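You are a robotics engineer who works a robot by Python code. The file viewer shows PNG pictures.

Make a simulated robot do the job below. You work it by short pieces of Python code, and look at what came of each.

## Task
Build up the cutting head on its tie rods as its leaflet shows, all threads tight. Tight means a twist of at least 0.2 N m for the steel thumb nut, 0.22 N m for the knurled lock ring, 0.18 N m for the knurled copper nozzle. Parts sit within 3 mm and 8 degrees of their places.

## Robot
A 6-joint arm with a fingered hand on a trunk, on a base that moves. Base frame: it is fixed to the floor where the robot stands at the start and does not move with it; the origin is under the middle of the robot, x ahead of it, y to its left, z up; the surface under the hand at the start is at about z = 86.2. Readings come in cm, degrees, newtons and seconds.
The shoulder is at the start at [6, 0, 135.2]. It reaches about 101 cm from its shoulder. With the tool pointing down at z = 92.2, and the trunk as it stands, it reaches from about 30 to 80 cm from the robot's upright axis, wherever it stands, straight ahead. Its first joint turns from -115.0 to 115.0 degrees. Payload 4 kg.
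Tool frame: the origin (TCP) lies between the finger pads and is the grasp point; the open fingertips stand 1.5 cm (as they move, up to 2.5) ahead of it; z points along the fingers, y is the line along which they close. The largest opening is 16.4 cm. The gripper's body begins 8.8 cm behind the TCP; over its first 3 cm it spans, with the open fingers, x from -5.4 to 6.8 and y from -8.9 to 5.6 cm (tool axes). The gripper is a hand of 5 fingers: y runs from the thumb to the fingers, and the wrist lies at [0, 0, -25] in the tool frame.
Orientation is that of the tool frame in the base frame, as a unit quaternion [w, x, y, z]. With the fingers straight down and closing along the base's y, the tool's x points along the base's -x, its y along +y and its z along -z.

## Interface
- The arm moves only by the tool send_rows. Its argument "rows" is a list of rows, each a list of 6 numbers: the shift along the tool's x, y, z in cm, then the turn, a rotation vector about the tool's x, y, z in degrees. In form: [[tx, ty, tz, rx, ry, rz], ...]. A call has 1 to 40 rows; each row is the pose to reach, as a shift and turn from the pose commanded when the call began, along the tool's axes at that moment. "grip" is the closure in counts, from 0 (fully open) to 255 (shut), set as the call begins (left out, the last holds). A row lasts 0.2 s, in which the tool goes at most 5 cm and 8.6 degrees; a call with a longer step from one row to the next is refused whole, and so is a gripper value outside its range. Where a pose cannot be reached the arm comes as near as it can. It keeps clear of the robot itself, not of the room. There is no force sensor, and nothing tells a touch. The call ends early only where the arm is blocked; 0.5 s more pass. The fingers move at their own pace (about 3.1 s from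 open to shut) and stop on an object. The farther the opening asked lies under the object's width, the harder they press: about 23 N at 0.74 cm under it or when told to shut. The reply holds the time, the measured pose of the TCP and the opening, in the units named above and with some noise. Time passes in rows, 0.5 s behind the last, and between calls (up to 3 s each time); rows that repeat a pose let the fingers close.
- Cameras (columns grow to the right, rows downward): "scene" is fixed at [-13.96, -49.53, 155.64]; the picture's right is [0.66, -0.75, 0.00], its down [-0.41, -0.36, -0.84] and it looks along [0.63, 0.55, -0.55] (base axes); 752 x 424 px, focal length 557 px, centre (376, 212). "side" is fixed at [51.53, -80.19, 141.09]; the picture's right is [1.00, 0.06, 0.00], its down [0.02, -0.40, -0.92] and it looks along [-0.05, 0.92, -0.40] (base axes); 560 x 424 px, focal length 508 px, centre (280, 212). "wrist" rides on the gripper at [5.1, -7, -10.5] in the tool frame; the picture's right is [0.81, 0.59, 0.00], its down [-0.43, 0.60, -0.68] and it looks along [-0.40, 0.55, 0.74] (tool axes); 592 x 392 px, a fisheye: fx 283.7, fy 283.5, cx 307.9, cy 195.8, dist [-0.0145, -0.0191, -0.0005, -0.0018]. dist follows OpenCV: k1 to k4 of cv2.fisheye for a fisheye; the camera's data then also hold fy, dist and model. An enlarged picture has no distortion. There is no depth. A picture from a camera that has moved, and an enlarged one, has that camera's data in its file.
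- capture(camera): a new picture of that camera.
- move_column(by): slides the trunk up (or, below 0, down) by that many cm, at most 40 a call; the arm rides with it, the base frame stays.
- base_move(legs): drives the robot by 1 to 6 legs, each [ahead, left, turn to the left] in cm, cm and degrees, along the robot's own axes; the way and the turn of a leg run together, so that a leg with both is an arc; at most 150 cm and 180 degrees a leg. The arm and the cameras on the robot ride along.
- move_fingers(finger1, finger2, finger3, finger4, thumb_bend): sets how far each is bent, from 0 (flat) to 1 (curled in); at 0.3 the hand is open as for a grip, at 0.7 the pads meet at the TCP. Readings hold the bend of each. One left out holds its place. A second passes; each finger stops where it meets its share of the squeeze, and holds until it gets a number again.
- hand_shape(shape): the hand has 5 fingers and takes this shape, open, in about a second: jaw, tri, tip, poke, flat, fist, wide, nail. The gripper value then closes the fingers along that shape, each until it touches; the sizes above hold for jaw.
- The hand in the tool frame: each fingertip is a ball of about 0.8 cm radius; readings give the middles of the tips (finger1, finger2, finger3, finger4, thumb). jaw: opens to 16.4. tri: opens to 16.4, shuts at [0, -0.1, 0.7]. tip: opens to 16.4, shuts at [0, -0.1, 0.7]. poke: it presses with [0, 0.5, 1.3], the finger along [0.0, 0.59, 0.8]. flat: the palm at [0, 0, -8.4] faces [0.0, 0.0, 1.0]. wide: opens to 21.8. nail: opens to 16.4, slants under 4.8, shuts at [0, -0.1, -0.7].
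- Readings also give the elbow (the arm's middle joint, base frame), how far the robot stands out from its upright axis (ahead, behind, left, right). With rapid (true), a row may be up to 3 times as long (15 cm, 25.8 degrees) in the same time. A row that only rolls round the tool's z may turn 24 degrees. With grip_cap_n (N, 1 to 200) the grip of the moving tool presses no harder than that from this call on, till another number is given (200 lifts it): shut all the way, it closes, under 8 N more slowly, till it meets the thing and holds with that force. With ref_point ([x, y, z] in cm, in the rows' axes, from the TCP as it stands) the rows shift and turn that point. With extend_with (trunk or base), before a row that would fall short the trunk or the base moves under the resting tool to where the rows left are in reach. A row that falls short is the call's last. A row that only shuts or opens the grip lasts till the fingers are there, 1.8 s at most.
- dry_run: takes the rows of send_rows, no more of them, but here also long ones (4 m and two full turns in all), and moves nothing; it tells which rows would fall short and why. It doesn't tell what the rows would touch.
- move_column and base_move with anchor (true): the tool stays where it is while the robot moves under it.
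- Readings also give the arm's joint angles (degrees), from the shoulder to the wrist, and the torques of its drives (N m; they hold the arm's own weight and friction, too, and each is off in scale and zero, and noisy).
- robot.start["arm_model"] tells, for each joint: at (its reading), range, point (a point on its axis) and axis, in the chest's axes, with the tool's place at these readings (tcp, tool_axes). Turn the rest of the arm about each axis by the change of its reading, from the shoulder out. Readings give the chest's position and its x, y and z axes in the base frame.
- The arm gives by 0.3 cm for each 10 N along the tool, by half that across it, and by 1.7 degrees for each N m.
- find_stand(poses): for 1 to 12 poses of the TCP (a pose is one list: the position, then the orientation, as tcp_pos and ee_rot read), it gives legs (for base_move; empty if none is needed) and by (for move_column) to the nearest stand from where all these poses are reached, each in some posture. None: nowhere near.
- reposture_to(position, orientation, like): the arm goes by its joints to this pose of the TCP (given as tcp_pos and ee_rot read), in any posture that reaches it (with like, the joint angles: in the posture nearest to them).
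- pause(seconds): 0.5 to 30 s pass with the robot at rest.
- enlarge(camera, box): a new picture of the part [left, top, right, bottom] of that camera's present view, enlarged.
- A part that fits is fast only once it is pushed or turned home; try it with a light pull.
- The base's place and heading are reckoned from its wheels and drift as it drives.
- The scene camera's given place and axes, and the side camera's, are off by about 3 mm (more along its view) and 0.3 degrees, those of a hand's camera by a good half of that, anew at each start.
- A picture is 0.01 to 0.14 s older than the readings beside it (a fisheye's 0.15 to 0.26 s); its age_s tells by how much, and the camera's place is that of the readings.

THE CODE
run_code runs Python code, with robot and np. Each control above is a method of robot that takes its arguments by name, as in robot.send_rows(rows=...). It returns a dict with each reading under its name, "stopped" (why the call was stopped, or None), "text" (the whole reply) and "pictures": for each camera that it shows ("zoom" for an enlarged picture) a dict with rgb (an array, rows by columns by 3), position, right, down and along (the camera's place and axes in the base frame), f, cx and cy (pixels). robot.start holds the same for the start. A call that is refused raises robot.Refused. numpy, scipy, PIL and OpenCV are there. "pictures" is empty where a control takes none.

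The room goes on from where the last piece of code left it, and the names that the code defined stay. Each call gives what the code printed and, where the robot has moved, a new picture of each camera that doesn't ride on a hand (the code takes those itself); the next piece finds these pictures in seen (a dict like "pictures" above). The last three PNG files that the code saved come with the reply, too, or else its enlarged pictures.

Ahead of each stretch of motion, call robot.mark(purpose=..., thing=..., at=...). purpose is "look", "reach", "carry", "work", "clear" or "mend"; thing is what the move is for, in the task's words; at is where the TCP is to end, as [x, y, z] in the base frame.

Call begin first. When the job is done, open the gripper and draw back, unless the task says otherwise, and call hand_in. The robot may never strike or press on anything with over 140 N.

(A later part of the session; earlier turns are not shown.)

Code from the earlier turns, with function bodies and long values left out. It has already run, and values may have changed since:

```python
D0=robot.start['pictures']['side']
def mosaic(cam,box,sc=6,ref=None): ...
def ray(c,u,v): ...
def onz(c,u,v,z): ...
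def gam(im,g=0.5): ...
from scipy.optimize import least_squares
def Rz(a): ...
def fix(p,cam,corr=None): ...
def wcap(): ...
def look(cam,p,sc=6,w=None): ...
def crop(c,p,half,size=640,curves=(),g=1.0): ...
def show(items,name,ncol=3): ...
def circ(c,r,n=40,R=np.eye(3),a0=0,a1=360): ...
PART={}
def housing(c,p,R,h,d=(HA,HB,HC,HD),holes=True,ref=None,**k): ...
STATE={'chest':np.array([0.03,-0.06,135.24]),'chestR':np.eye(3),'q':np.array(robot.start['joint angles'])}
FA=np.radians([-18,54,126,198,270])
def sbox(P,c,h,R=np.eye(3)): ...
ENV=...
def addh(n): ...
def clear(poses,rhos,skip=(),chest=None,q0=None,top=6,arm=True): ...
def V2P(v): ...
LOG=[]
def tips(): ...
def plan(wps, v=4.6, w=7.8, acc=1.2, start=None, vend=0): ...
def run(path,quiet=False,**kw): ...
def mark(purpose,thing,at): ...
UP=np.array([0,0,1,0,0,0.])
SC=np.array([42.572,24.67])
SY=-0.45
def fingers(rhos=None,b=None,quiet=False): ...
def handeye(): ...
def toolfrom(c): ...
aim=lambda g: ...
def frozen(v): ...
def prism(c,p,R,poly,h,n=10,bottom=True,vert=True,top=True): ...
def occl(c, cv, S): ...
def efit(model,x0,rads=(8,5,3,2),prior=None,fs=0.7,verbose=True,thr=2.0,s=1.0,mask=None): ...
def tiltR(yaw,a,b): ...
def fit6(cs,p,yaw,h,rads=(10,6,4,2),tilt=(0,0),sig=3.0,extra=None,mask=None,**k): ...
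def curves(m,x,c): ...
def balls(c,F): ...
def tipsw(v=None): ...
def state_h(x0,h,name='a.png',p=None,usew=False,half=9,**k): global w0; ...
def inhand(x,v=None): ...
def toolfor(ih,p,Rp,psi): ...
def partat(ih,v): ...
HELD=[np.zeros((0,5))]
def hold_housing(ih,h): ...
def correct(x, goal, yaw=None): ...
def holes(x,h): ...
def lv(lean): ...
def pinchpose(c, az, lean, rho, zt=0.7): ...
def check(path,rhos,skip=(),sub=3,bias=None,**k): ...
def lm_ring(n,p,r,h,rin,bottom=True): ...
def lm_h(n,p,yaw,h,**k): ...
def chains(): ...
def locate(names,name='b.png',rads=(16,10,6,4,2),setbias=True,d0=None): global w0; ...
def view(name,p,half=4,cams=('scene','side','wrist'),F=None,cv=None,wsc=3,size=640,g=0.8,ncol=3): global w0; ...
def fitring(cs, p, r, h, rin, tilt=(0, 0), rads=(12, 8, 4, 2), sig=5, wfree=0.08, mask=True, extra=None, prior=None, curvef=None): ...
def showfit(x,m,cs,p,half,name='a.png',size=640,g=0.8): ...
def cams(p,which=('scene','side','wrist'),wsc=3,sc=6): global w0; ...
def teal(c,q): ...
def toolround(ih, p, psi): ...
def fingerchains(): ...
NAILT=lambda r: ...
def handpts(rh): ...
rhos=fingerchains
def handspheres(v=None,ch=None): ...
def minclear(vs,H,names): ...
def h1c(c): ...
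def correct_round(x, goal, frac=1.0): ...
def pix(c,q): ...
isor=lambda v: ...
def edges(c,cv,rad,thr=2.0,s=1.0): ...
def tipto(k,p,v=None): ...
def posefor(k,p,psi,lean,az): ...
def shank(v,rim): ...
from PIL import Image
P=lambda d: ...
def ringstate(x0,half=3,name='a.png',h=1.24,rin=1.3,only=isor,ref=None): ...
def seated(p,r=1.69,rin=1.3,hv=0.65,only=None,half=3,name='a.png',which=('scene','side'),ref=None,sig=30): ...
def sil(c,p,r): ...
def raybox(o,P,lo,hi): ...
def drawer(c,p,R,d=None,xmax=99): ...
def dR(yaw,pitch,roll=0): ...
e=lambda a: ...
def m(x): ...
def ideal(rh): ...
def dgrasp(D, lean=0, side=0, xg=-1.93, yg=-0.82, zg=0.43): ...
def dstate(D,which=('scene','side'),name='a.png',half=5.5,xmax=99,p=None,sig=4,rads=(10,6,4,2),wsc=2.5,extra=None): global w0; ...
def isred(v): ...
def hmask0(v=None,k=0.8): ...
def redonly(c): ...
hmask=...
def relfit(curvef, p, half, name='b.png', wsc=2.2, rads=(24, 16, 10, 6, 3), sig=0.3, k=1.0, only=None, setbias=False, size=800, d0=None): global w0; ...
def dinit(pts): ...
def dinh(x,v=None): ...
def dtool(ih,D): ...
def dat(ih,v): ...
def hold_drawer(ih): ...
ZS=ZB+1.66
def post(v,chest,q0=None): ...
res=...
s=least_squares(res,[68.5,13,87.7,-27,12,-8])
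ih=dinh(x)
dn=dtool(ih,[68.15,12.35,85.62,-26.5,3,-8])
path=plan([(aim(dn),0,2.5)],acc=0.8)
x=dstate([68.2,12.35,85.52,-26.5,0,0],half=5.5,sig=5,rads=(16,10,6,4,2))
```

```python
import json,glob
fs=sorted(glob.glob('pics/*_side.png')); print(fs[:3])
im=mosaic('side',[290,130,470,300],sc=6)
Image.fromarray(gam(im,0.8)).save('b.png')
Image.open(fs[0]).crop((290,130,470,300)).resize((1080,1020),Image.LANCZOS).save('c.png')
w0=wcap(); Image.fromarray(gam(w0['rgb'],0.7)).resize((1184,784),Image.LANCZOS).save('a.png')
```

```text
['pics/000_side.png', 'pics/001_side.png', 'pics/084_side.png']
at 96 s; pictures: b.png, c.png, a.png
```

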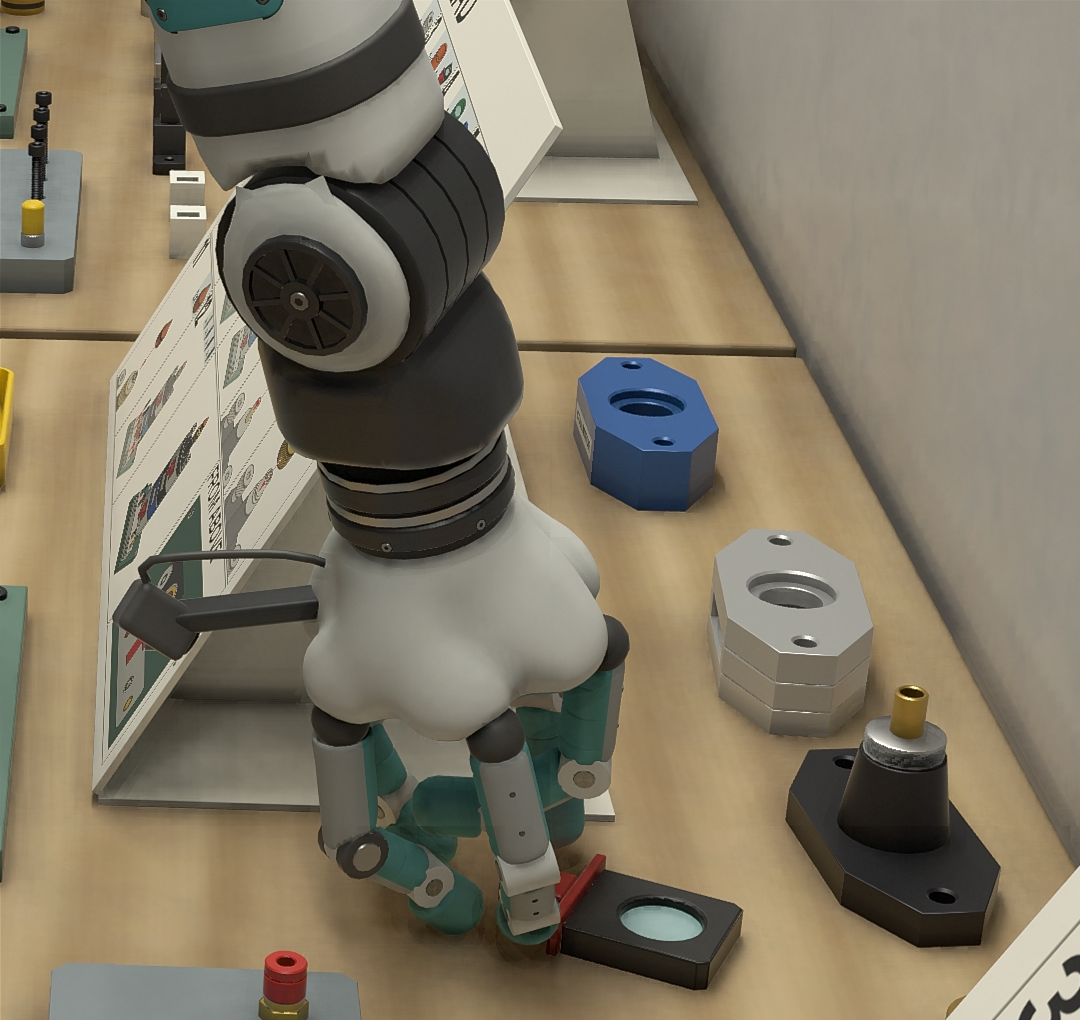

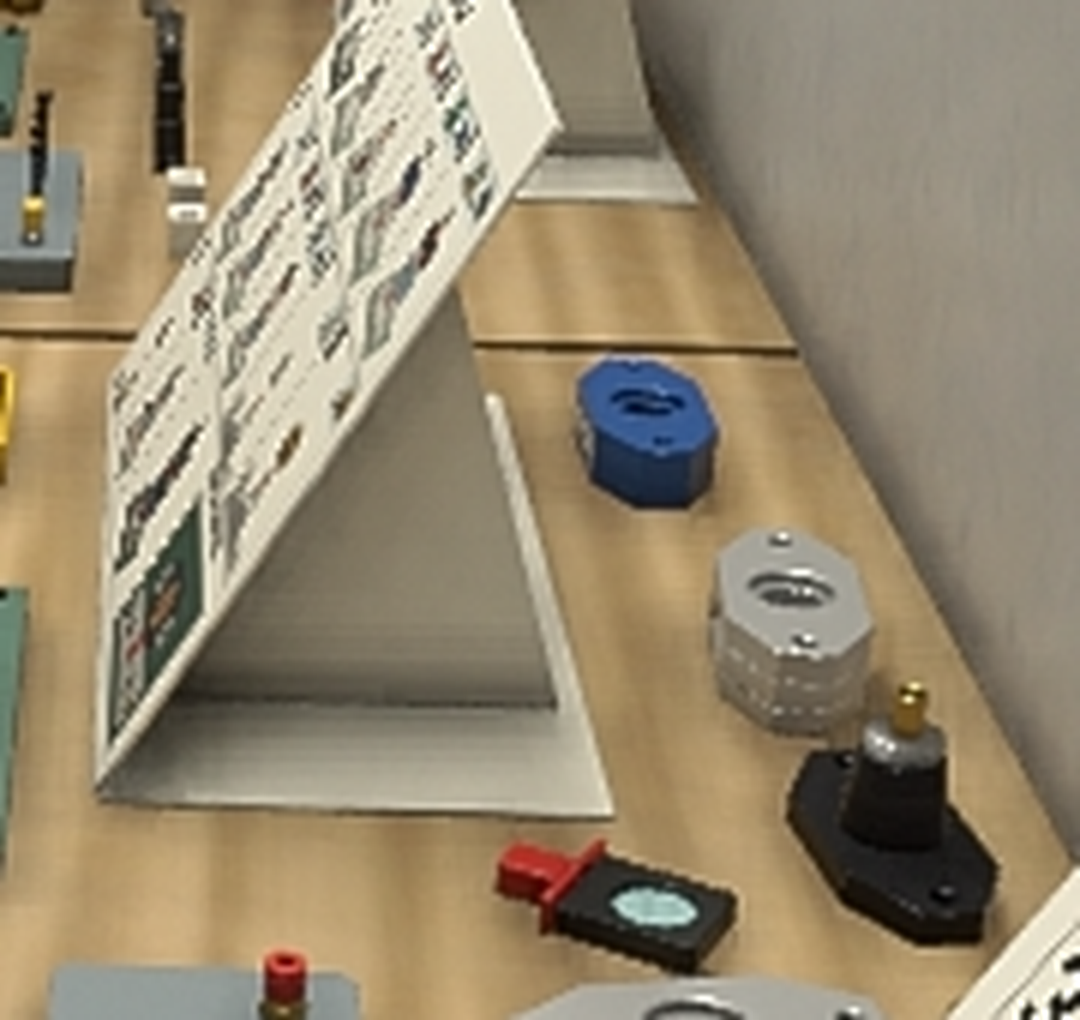

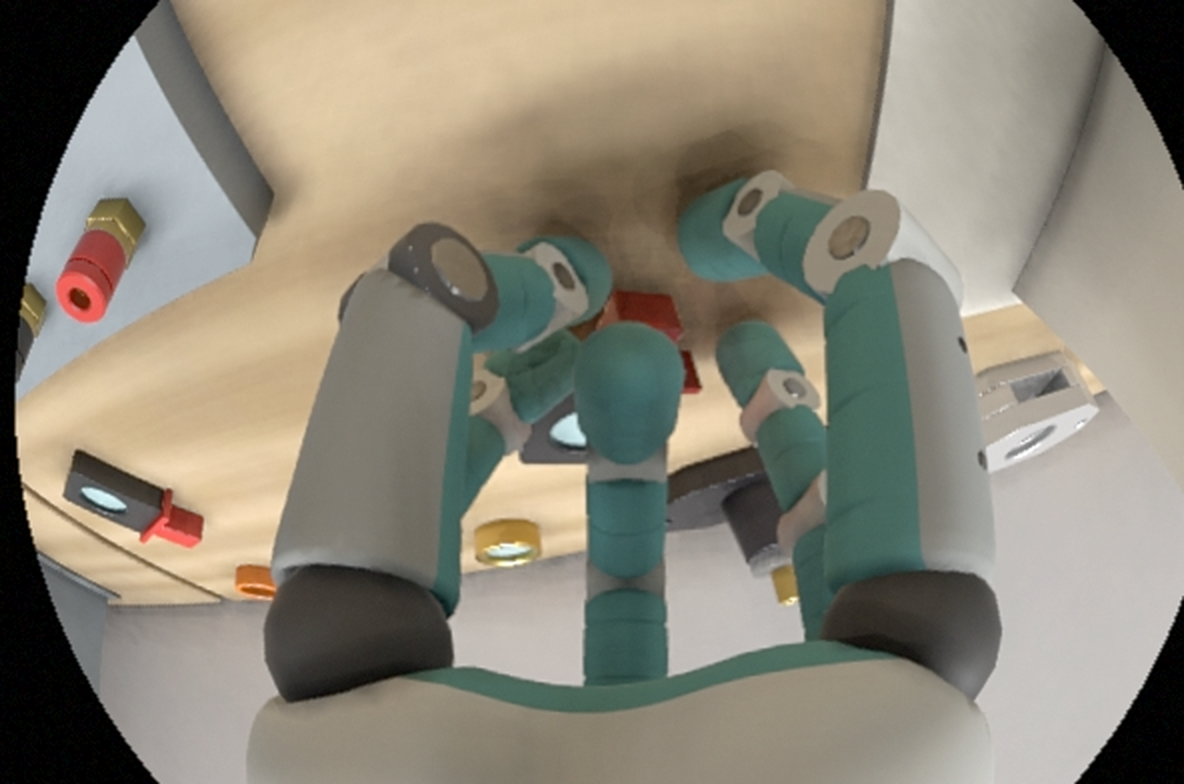

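```python
cS=fix(D0,'side')
def sp(u,v): return 290+u/6-0.5+0.08,130+v/6-0.5+0.08
pb_=onz(cS,*sp(555,707),85.3); print('prop foot corner',pb_)
o,d=ray(cS,*sp(458,290)); print('prop edge top',o+d*(pb_[1]-o[1])/d[1])
print('foot corners',onz(cS,*sp(612,815),85.2),onz(cS,*sp(495,394),85.3),onz(cS,*sp(97,797),85.1))
o,d=ray(cS,*sp(562,126)); print('leaflet corner',o+d*(19.4-o[1])/d[1])
cb_=look('side',[76.5,53.7,86.5],sc=6)
x,m=fit6([cb_],np.array([76.5,53.7,88.04]),0.3,3.0,sig=0.01)
def m2(z): return [(cb_,cv) for cv in housing(cb_,np.r_[z[:2],z[3]],Rz(z[2]),z[3]-85.04)+[circ(np.r_[z[:2],z[3]],1.85,30)]]
z=efit(m2,[76.5,53.7,0.3,88.04],rads=(8,5,3,2)); print(z)
show([crop(cb_,[76.5,53.7,86.5],6.5,800,curves=curves(m2,z,cb_),g=0.7)],'a.png')
```

```text
prop foot corner [69.17 28.05 85.3 ]
prop edge top [ 64.18  28.05 102.66]
foot corners [70.23 19.68 85.2 ] [70.38 61.61 85.3 ] [51.19 20.07 85.1 ]
leaflet corner [ 66.21  19.4  111.63]
  fit: n 202 of 240 med 0.45 in1px 0.91
  fit: n 203 of 240 med 0.38 in1px 0.91
[76.53 53.81  0.27 88.  ]
at 96 s; pictures: a.png
```

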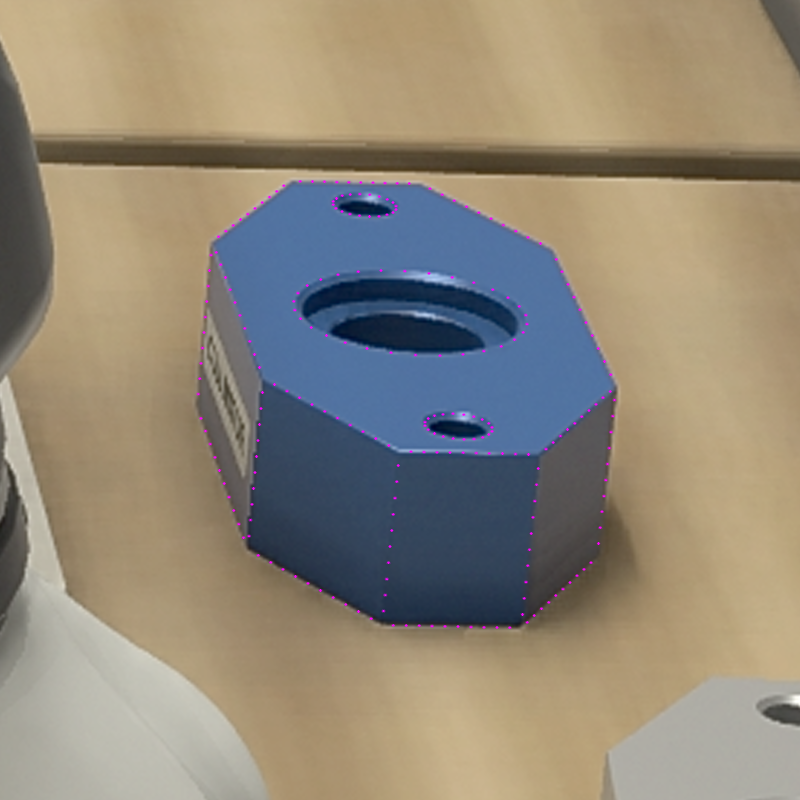

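```python
PART['blue']=np.r_[76.53,53.81,88.02,0.27,3.0]; addh('blue')
ENV['prop']=lambda P:np.maximum.reduce([abs(P[:,1]-40.7)-12.8,(P[:,0]-69.3)*0.961+(P[:,2]-85.3)*0.276,(51.3-P[:,0])*0.875+(P[:,2]-85)*0.485])
DR1=np.r_[68.19,12.15,85.51,-26.26,0,0]
ENV['drawer1']=lambda P:np.minimum(sbox(P,DR1[:3]+e(DR1[3])*2.35+[0,0,0.1],np.array([2.7,2.3,0.6]),Rz(DR1[3])),sbox(P,DR1[:3]-e(DR1[3])*1.5+[0,0,0.13],np.array([1.25,0.87,0.63]),Rz(DR1[3])))
def fgrasp(D,xg=-0.33,zg=0.37):
    v=np.r_[0,0,0,D[3]-54,0,0]; v[:3]=np.array(D[:3])+Rz(D[3])@[xg,0,zg+0.7]; return v
g=fgrasp(DR1); hov=g+UP*2.2; STATE['bias']=np.array([0.12,0.22,0,0,0,0.])
c0=STATE['cmd']+STATE['bias']
path=plan([(aim(c0+[0,0,2.0,0,0,3]),1.2,1.6),(aim(hov),0)],acc=1.0)
check(path,rhos(),top=5)
clear([V2P(g+UP*z) for z in (0,1,2.2)],[3.5,3.7,'c',3.7,3.5],q0=STATE['q'],top=5)
```

```text
rows 8 | every row is in reach
 clear: [(0.13, 'drawer1', 'f4', 0), (0.15, 'table', 'thumb', 0), (1.12, 'leaflet', 'cam', 24), (2.76, 'foot', 'f2', 0), (3.6, 'holder', 'thumb', 0)]
 q end [-11.  74.   0.  68.   0.  38.   1.] min [-11.  66.   0.  68.   0.   9. -59.] max [-9. 74.  0. 89. 43. 38.  1.] ik err 0.00
 clear: [(0.04, 'table', 'f1', 0), (0.42, 'drawer1', 'f4', 0), (1.12, 'leaflet', 'cam', 2), (2.87, 'foot', 'f1', 0), (4.49, 'neck', 'f2', 0)]
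 q end [-11.  74.   0.  68.   0.  38.   1.] min [-11.  74.   0.  66.   0.  37.   1.] max [-11.  77.   0.  68.   0.  38.   1.] ik err 0.00
at 96 s; pictures: scene, side
```

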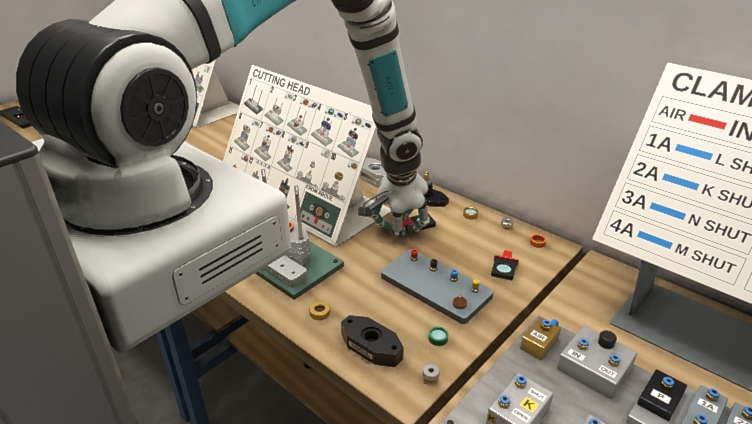

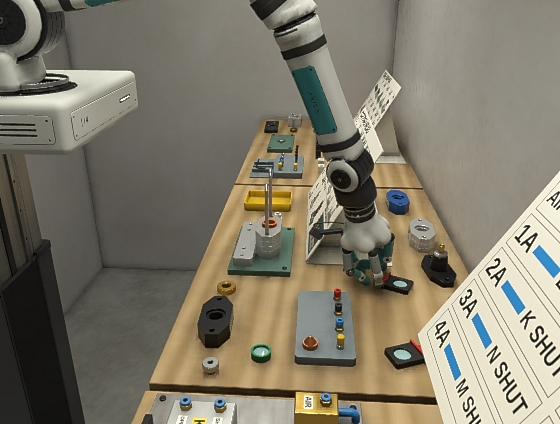

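```python
mark('mend','drawer',hov)
r=run(path,grip_cap_n=9); print(tips())
r=fingers([3.4,3.6,None,3.6,3.4],quiet=True)
x=dstate(DR1,half=5.5)
```

```text
t 98.3 stopped None | meas [ 67.85  12.3   88.81 -80.43  -0.32   0.03] off [ 0.08  0.22  0.03 -0.17 -0.32  0.03] | w 1.92 bend [0.57, 0.47, 0.91, 0.65, 0.64]
   q [-11.3, 73.4, 0.0, 68.8, -0.4, 37.8, 2.0] tq [-0.24, -28.03, 0.39, -3.99, 0.05, 0.01, -0.02]
[[   3.47    5.31    1.83    1.88    1.96]
 [ -16.56   53.35  -54.57 -162.34  -89.71]
 [   0.64    1.42   -2.87    0.75    0.76]]
[[   3.47    4.5     1.83    2.81    3.51]
 [ -16.56   55.32  -54.57 -161.57  -90.  ]
 [   0.64    1.21   -2.87    0.63    0.7 ]]
  fit: n 328 of 472 med 0.52 in1px 0.81
drawer [ 68.2   12.17  85.48 -26.98  -0.42  -0.24]
[[-3.09  2.04  2.69]
 [ 1.12  4.22  2.1 ]
 [-2.11 -0.1   6.19]
 [ 0.57 -2.71  2.66]
 [-3.12 -2.14  2.62]]
at 100 s; pictures: scene, side, a.png
```

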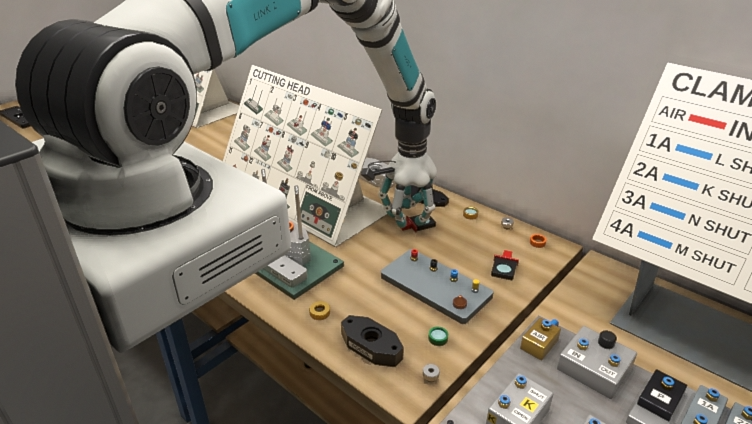

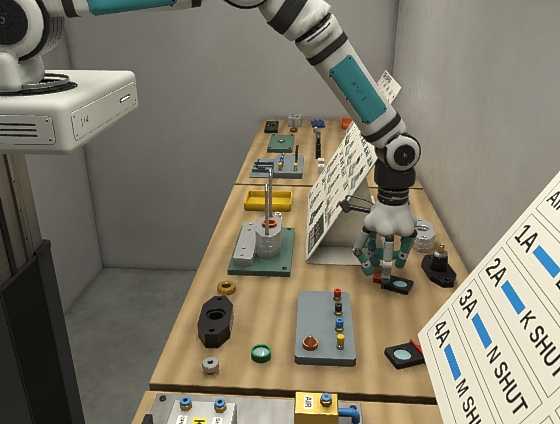

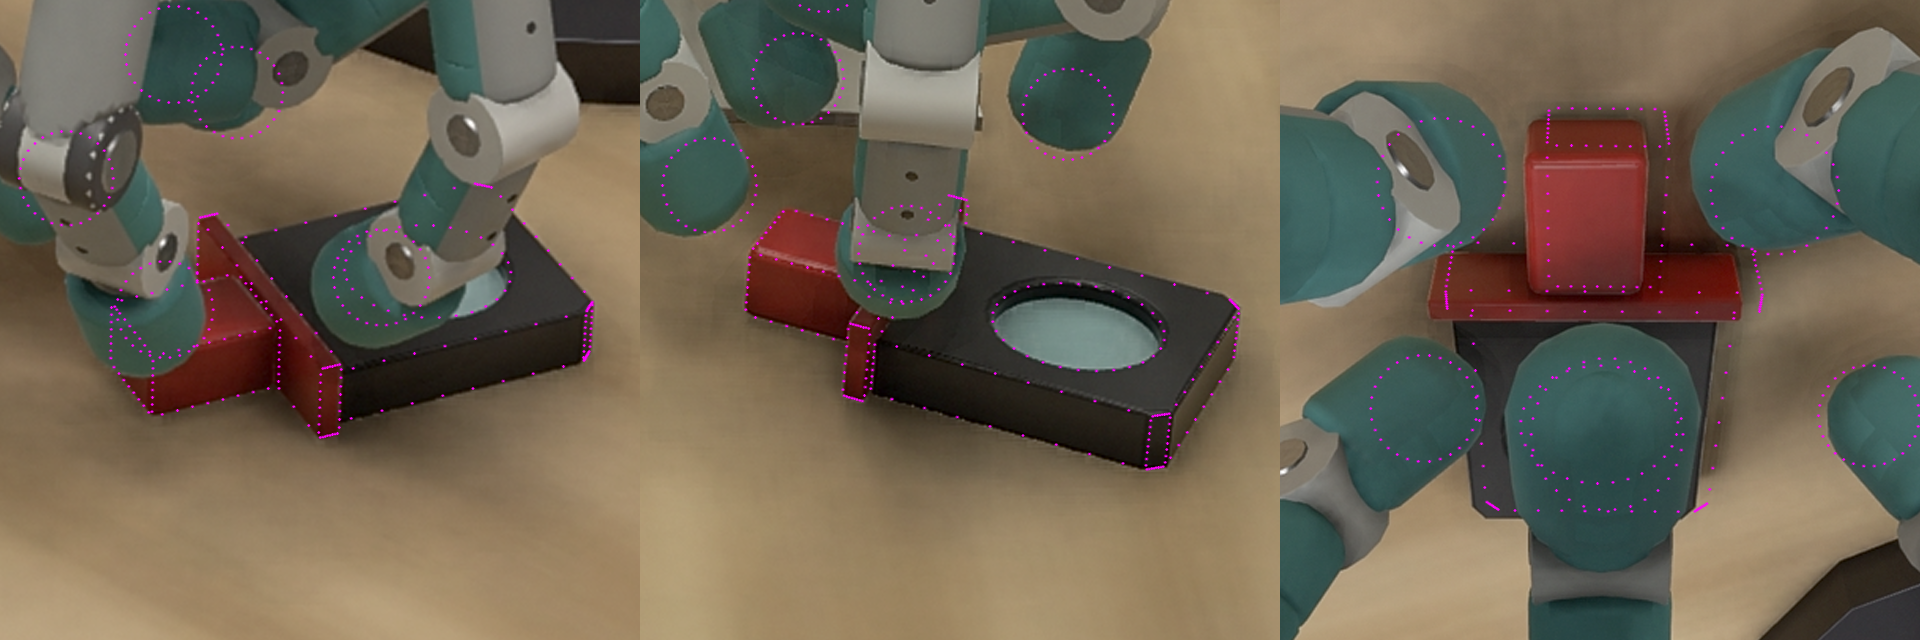

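```python
DR1=np.r_[68.2,12.17,85.51,-26.9,0,0]
rr=robot.dry_run(rows=[[0,0,0,0,0,0]]); print(rr['text'])
Fb=np.array(rr['fingertips at the last pose, as now bent (base frame)']); p,R=V2P(STATE['cmd']); Ft=(Fb-p)@R; print(np.hypot(Ft[:,0],Ft[:,1]),Ft[:,2])
tr=relfit(lambda c:drawer(c,DR1[:3],dR(*DR1[3:6])),DR1[:3]+e(DR1[3])*0.5,5,k=0.95,d0=[0.25,0.3,0])
print(((tipsw(tr)-DR1[:3])@dR(*DR1[3:6])).round(2))
```

```text
every row is in reach
fingertips at the last pose, as now bent (base frame): [[66.3, 15.3, 88.1], [71.0, 15.4, 87.7], [66.1, 13.0, 91.7], [67.4, 9.5, 88.2], [64.3, 11.6, 88.1]]
[3.54 4.63 1.91 2.6  3.51] [ 0.68  1.08 -2.92  0.58  0.68]
  fit: n 106 of 178 med 0.52 in1px 0.78
  camera moved by [ 0.    0.32 -0.04] true [ 67.81  12.54  88.71 -80.41  -0.31   0.06] true-cmd [ 0.04  0.46 -0.07 -0.15 -0.31  0.06]
[[-3.29  2.24  2.55]
 [ 0.94  4.41  1.97]
 [-2.35  0.13  6.07]
 [ 0.36 -2.52  2.59]
 [-3.33 -1.94  2.51]]
at 100 s; pictures: scene, side, b.png
```

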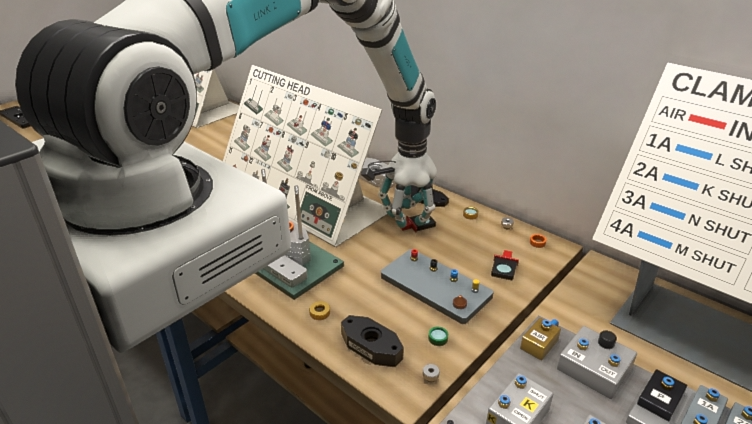

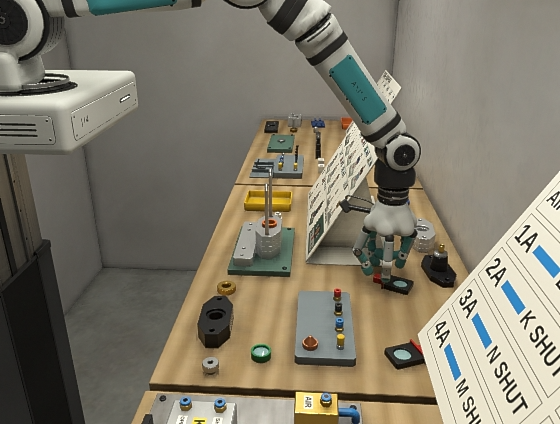

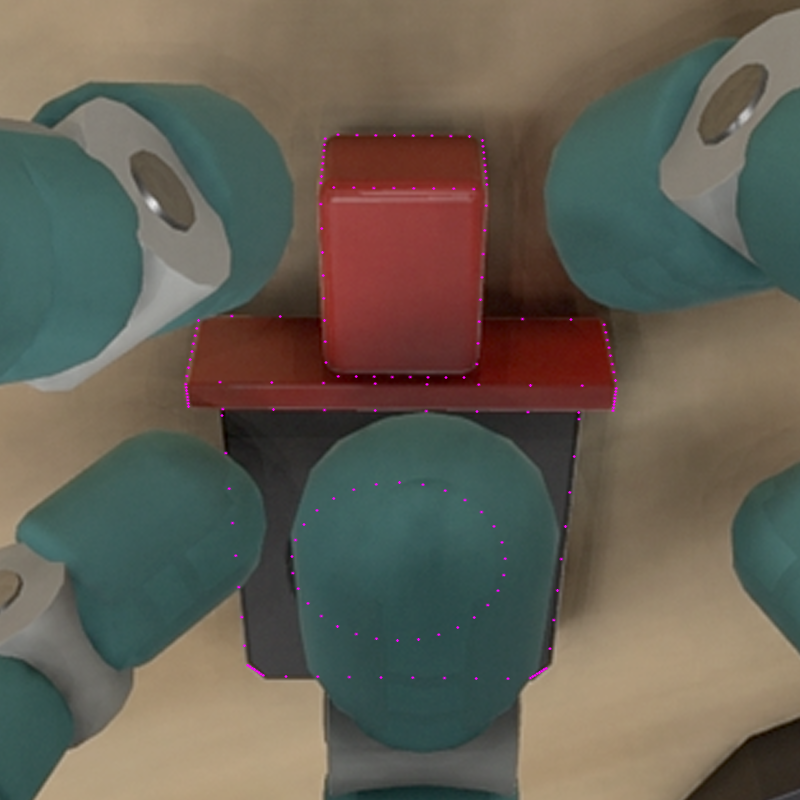

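```python
STATE['bias']=np.array([0.06,0.42,-0.03,-0.15,0,0.])
g=fgrasp(DR1); mark('mend','drawer',g)
r=run([aim(g+UP*1.9)]); print(tips())
r=fingers([None,3.6,None,3.6,None])
```

```text
t 100.3 stopped None | meas [ 67.94  12.05  88.54 -80.83  -0.09  -0.07] off [ 0.09  0.15  0.03 -0.08 -0.09 -0.07] | w 2.59 bend [0.57, 0.54, 0.91, 0.58, 0.57]
   q [-11.0, 73.4, 0.0, 69.1, -0.1, 37.2, 2.0] tq [0.01, -27.15, 0.01, -4.43, 0.28, 0.04, 0.02]
[[   3.47    4.09    1.83    3.24    3.51]
 [ -16.56   53.35  -54.57 -163.13  -90.  ]
 [   0.64    0.93   -2.87    0.6     0.7 ]]
t 101.2 stopped None | meas [ 67.95  12.    88.51 -80.92  -0.1   -0.24] off [ 0.1   0.1   0.   -0.17 -0.1  -0.24] | w 2.59 bend [0.57, 0.56, 0.91, 0.56, 0.57]
   q [-10.9, 73.5, 0.0, 69.0, -0.1, 37.1, 1.9] tq [-0.43, -27.62, 0.48, -4.19, 0.23, -0.06, 0.0]
[[   3.47    3.69    1.83    3.68    3.51]
 [ -16.56   53.16  -54.57 -163.09  -90.  ]
 [   0.64    0.71   -2.87    0.56    0.7 ]]
at 101 s; pictures: scene, side
```

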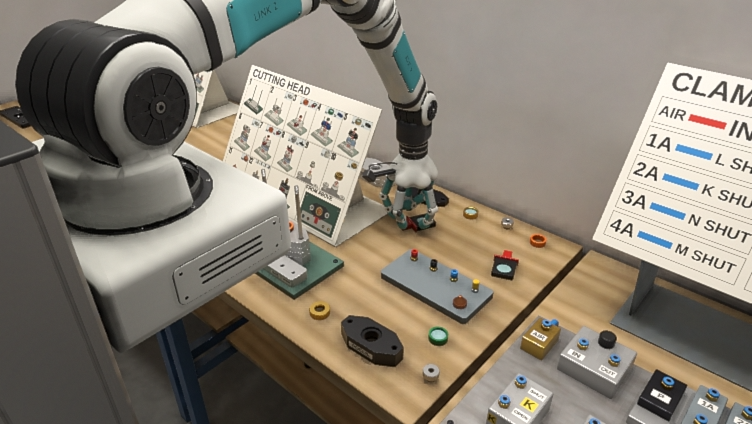

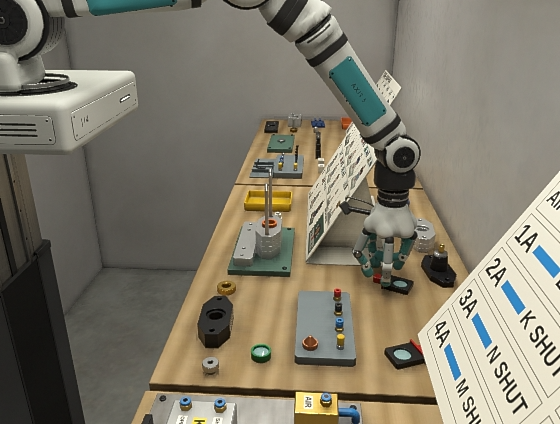

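```python
g=fgrasp(DR1,zg=0.34)
r=run(plan([(aim(g),0,0.8)],acc=0.6)); print(tips())
tr=relfit(lambda c:drawer(c,DR1[:3],dR(*DR1[3:6])),DR1[:3]+e(DR1[3])*0.5,5,k=0.95)
print(((tipsw(tr)-DR1[:3])@dR(*DR1[3:6])).round(2))
x=dstate(DR1,half=5.5)
```

```text
t 102.3 stopped None | meas [ 67.83  11.99  86.65 -80.92  -0.1   -0.24] off [-0.02  0.09  0.07 -0.17 -0.1  -0.24] | w 2.59 bend [0.57, 0.56, 0.91, 0.56, 0.57]
   q [-10.9, 76.2, 0.0, 66.9, -0.1, 36.6, 1.9] tq [0.15, -26.58, -0.09, -4.72, 0.23, 0.01, -0.08]
[[   3.47    3.69    1.83    3.68    3.51]
 [ -16.56   53.16  -54.57 -163.09  -90.  ]
 [   0.64    0.71   -2.87    0.56    0.7 ]]
  fit: n 122 of 178 med 0.47 in1px 0.89
  camera moved by [-0.03  0.36 -0.02] true [ 67.89  12.29  86.64 -80.9   -0.11  -0.18] true-cmd [ 0.04  0.4   0.06 -0.15 -0.11 -0.18]
[[-3.09  2.08  0.48]
 [ 0.75  3.49  0.43]
 [-2.17 -0.05  3.99]
 [ 0.87 -3.51  0.57]
 [-3.17 -2.09  0.42]]
  fit: n 262 of 472 med 0.50 in1px 0.80
drawer [ 68.2   12.17  85.49 -26.92  -0.31   0.11]
[[-3.08  2.11  0.43]
 [ 0.76  3.52  0.34]
 [-2.13 -0.01  3.94]
 [ 0.88 -3.48  0.5 ]
 [-3.16 -2.07  0.38]]
at 102 s; pictures: scene, side, b.png, a.png
```

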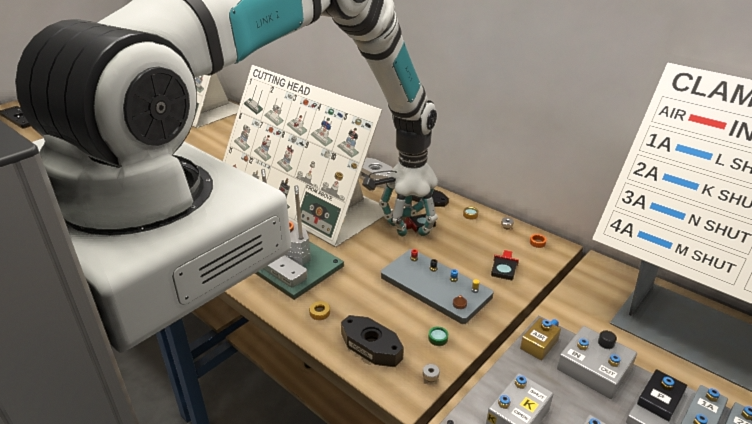

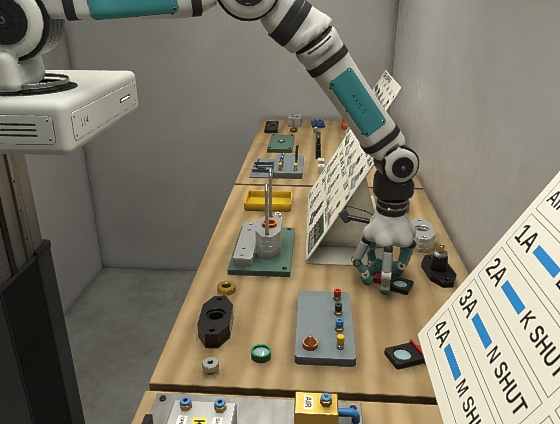

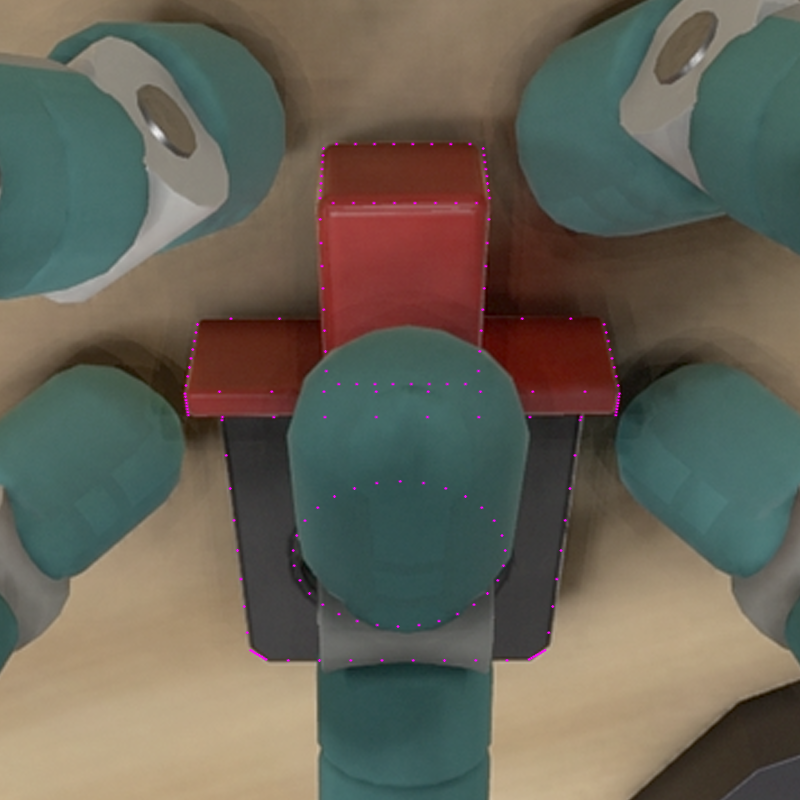

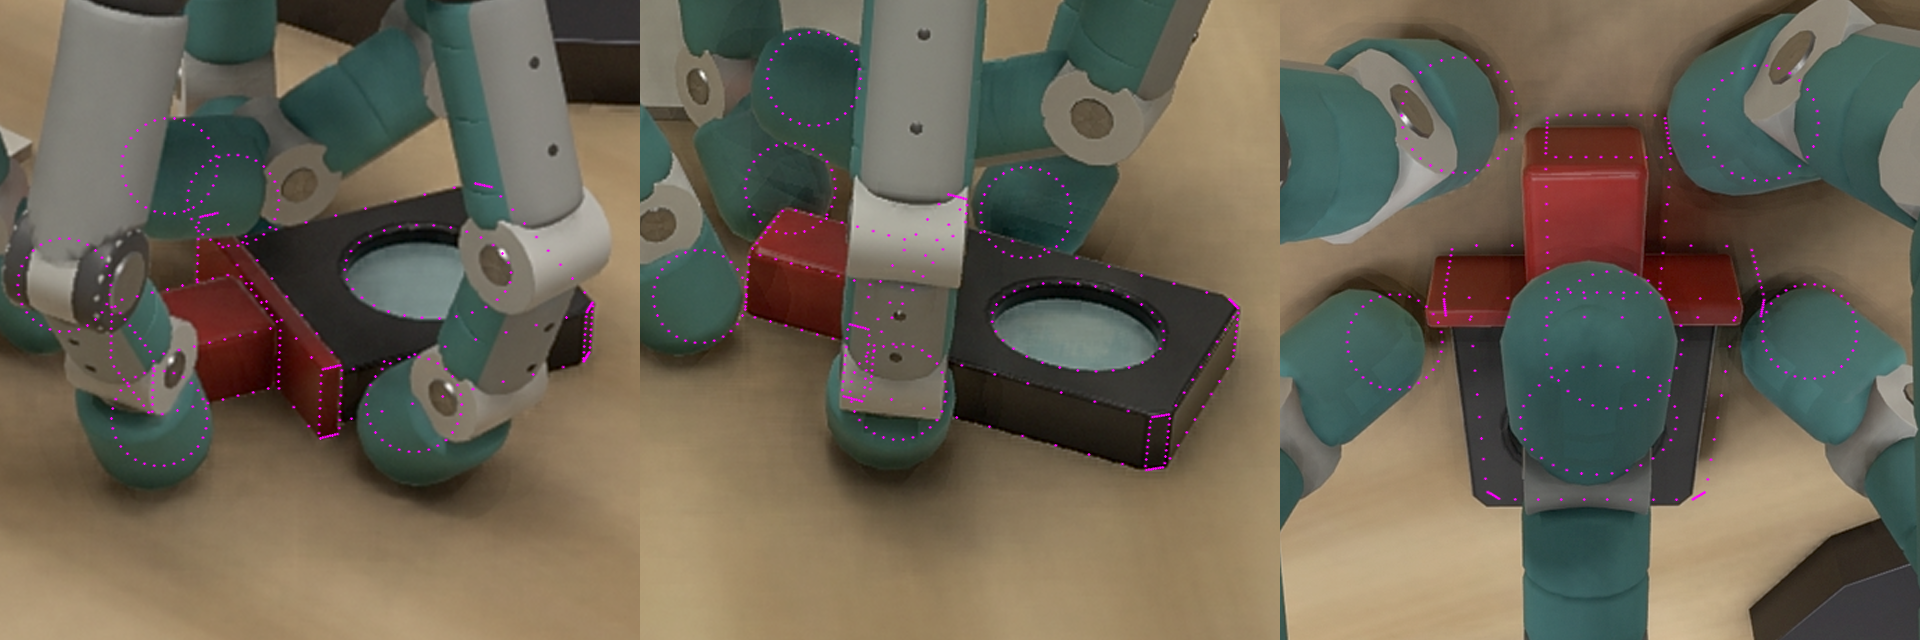

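```python
r=run([STATE['cmd']-UP*0.17])
r=fingers([2.45,2.65,None,2.65,2.45])
def dinhand(ih,half=5,name='b.png',rads=(16,10,6,4,2),xmax=99,k=0.95,sig=6):
    # the drawer's pose in the hand, from the wrist picture alone
    global w0
    w0=wcap(); v0=toolfrom(w0); D=dat(ih,v0); p=D[:3]+e(D[3])*0.5; c=look('wrist',p,sc=2.2,w=w0)
    m=lambda x:[(c,cv) for cv in drawer(c,x[:3],dR(*x[3:6]),xmax=xmax)]
    x=efit(m,D,rads=rads,prior=lambda x:np.r_[(x[:3]-D[:3])/0.5,(x[3:]-D[3:])/sig],mask=hmask(v0,k)); ih=dinh(x,v0)
    print('  tips on drawer',((np.array(STATE['r']['fingertips'])-ih[0])@ih[1]).round(2).tolist(),'\n  in an upright hand:',dat(ih,np.r_[0,0,0,-54,0,0]))
    if name: show([crop(c,p,half,800,curves=curves(m,x,c),g=0.7)],name)
    return ih
ih=dinhand(dinh(DR1))
```

```text
t 102.7 stopped None | meas [ 67.88  12.17  86.58 -80.76  -0.1   -0.24] off [ 0.03  0.27  0.17 -0.01 -0.1  -0.24] | w 2.55 bend [0.57, 0.56, 0.91, 0.56, 0.57]
   q [-10.9, 76.4, 0.0, 66.6, 0.0, 36.7, 1.8] tq [-0.06, -24.94, -0.33, -3.85, 0.34, -0.14, -0.01]
t 104.0 stopped None | meas [ 67.81  12.12  86.76 -80.76  -0.12   0.5 ] off [-0.04  0.22  0.35 -0.01 -0.12  0.5 ] | w 2.29 bend [0.58, 0.59, 0.91, 0.59, 0.6]
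   q [-10.9, 76.6, 0.0, 65.8, 0.0, 38.0, 1.7] tq [-0.16, -24.12, 0.18, -4.0, 0.22, -0.55, 0.0]
[[   3.18    3.05    1.83    3.02    3.28]
 [ -18.72   51.25  -54.57 -161.09  -89.13]
 [   0.84    0.79   -2.87    0.8     0.89]]
  fit: n 97 of 178 med 0.27 in1px 0.92
  tips on drawer [[-2.85, 1.77, 0.23], [0.54, 2.9, 0.27], [-2.07, -0.06, 3.95], [0.66, -2.94, 0.29], [-2.92, -1.95, 0.2]] 
  in an upright hand: [ 0.25  0.05 -1.07 -0.26 -0.06  0.29]
at 104 s; pictures: scene, side, b.png
```

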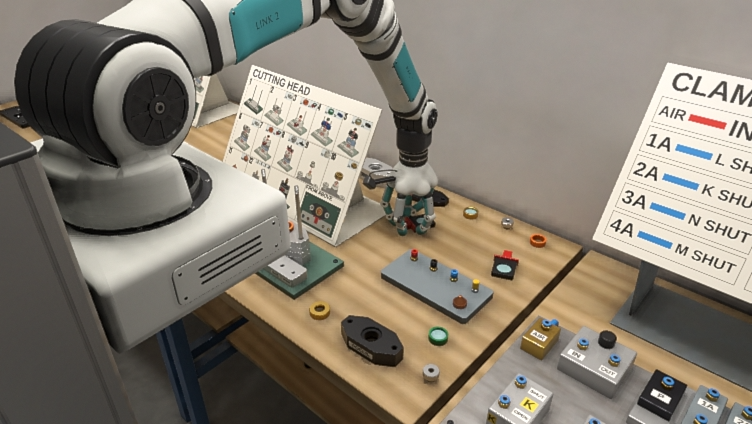

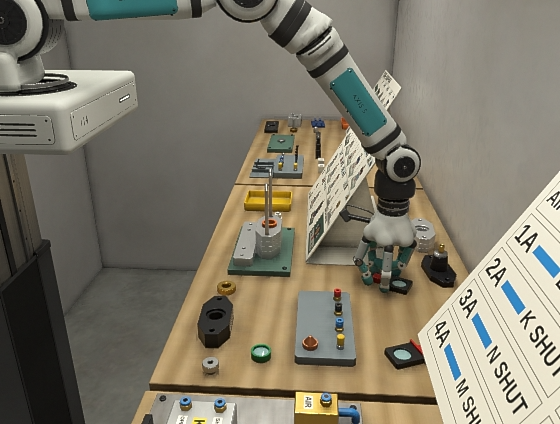

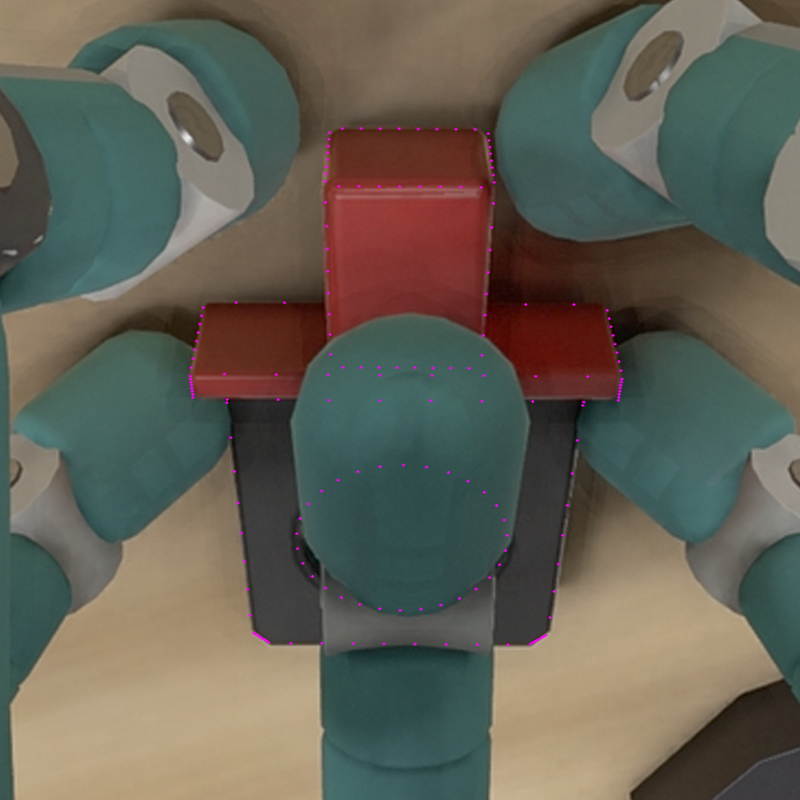

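```python
c=STATE['cmd'].copy(); up=c+[0,-0.5,2.8,0,0,0]
mark('carry','drawer',up)
path=np.array([c+UP*0.2,c+UP*0.35,c+UP*0.42,c+UP*0.5]); path=np.vstack([path,plan([(up,0,0.8)],acc=0.3,start=path[-1])])
r=run(path); print(tips())
ih=dinhand(ih)
x=dstate(dat(ih,STATE['cmd']+STATE['bias']),half=5.5,sig=10)
```

```text
t 106.3 stopped None | meas [ 67.89  11.68  89.11 -80.83   0.    -0.  ] off [ 0.04  0.28 -0.1  -0.08  0.   -0.  ] | w 2.21 bend [0.58, 0.59, 0.91, 0.6, 0.6]
   q [-10.5, 72.6, 0.0, 69.6, 0.0, 37.7, 1.3] tq [-0.26, -27.26, 0.26, -4.16, 0.16, 0.09, -0.04]
[[   3.18    3.01    1.83    2.83    3.16]
 [ -18.72   52.98  -54.57 -162.08  -89.09]
 [   0.84    0.82   -2.87    0.82    0.88]]
  fit: n 90 of 178 med 0.48 in1px 0.91
  tips on drawer [[-2.86, 1.75, 0.19], [0.62, 2.78, 0.33], [-2.23, -0.1, 3.92], [0.59, -2.79, 0.34], [-2.87, -1.9, 0.15]] 
  in an upright hand: [ 0.26  0.1  -1.13  0.3   2.07  0.11]
  fit: n 233 of 472 med 0.45 in1px 0.80
drawer [ 68.12  11.79  87.97 -27.44   1.79  -0.12]
[[-2.82  1.74  0.29]
 [ 0.64  2.81  0.42]
 [-2.16 -0.12  4.02]
 [ 0.69 -2.75  0.41]
 [-2.78 -1.92  0.24]]
at 106 s; pictures: scene, side, b.png, a.png
```

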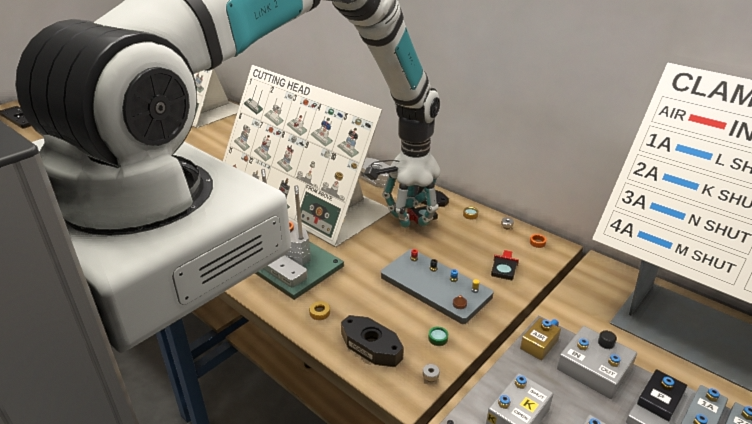

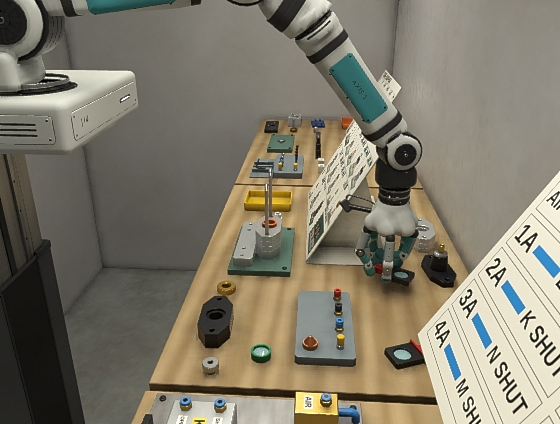

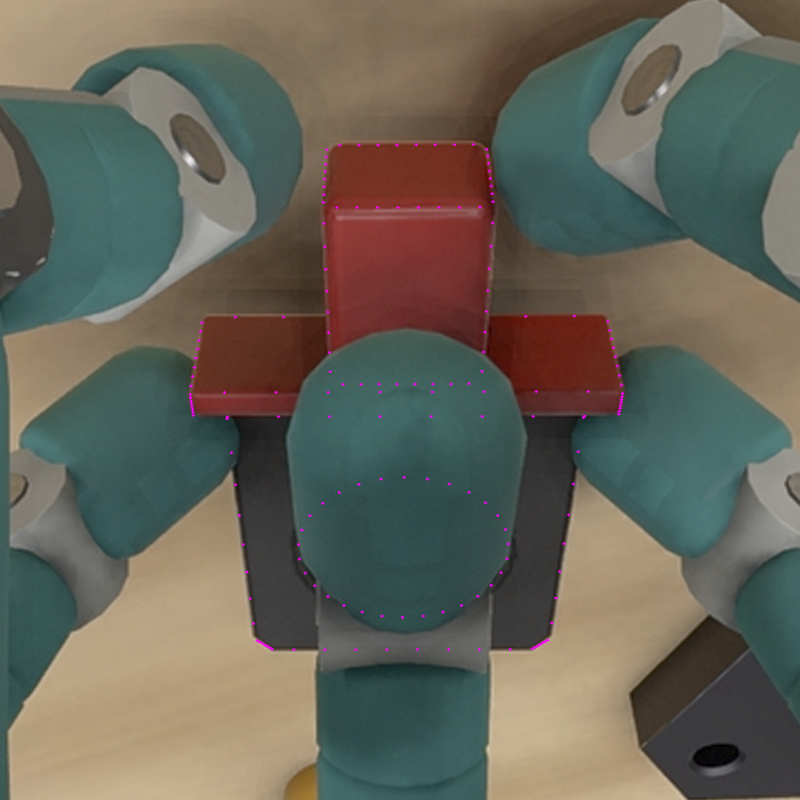

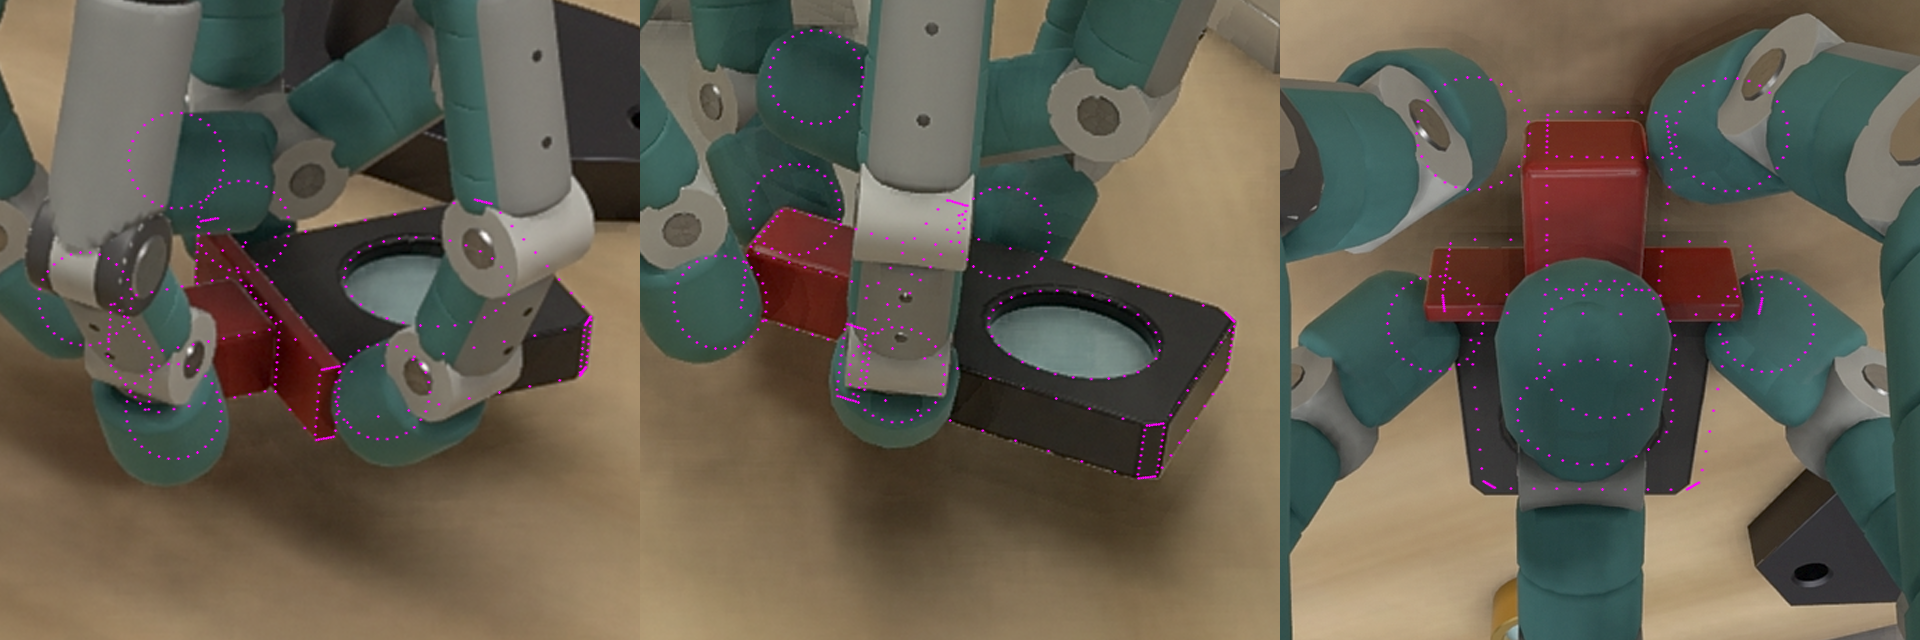

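```python
r=fingers([2.5,None,None,None,2.5],quiet=True)
ih=dinhand(ih); hold_drawer(ih); ENV.pop('drawer1',None)
pre=dtool(ih,[SC[0]-2.8-5.03-0.8,SC[1]+0.07,ZS,SY]); print(pre)
for d in ([0,0,0],[5,18,0],[3,18,0],[0,18,0],[5,18,5]):
    print(d,post(pre,STATE['chest']+d).round(0))
```

```text
[[   2.76    3.01    1.83    2.86    2.71]
 [ -17.91   52.98  -54.57 -163.15  -91.27]
 [   0.7     0.82   -2.87    0.8     0.68]]
  fit: n 65 of 178 med 0.28 in1px 0.97
  tips on drawer [[-2.48, 1.61, 0.22], [0.66, 2.8, 0.28], [-2.32, -0.02, 3.81], [0.61, -2.78, 0.32], [-2.47, -1.66, 0.25]] 
  in an upright hand: [ 0.26  0.06 -1.07  1.11  3.38  0.25]
[ 33.62  24.69  91.05 -55.56  -2.14  -2.63]
[0, 0, 0] [-43.  51.   0. 126. -82.   3.  91.]
[5, 18, 0] [-17.  52.   0. 145.   3. -21. -20.]
[3, 18, 0] [-16.  51.   0. 143.   4. -17. -22.]
[0, 18, 0] [-14.  50.   0. 139.   5. -13. -25.]
[5, 18, 5] [-17.  62.   0. 139.   3. -25. -20.]
at 107 s; pictures: scene, side, b.png
```

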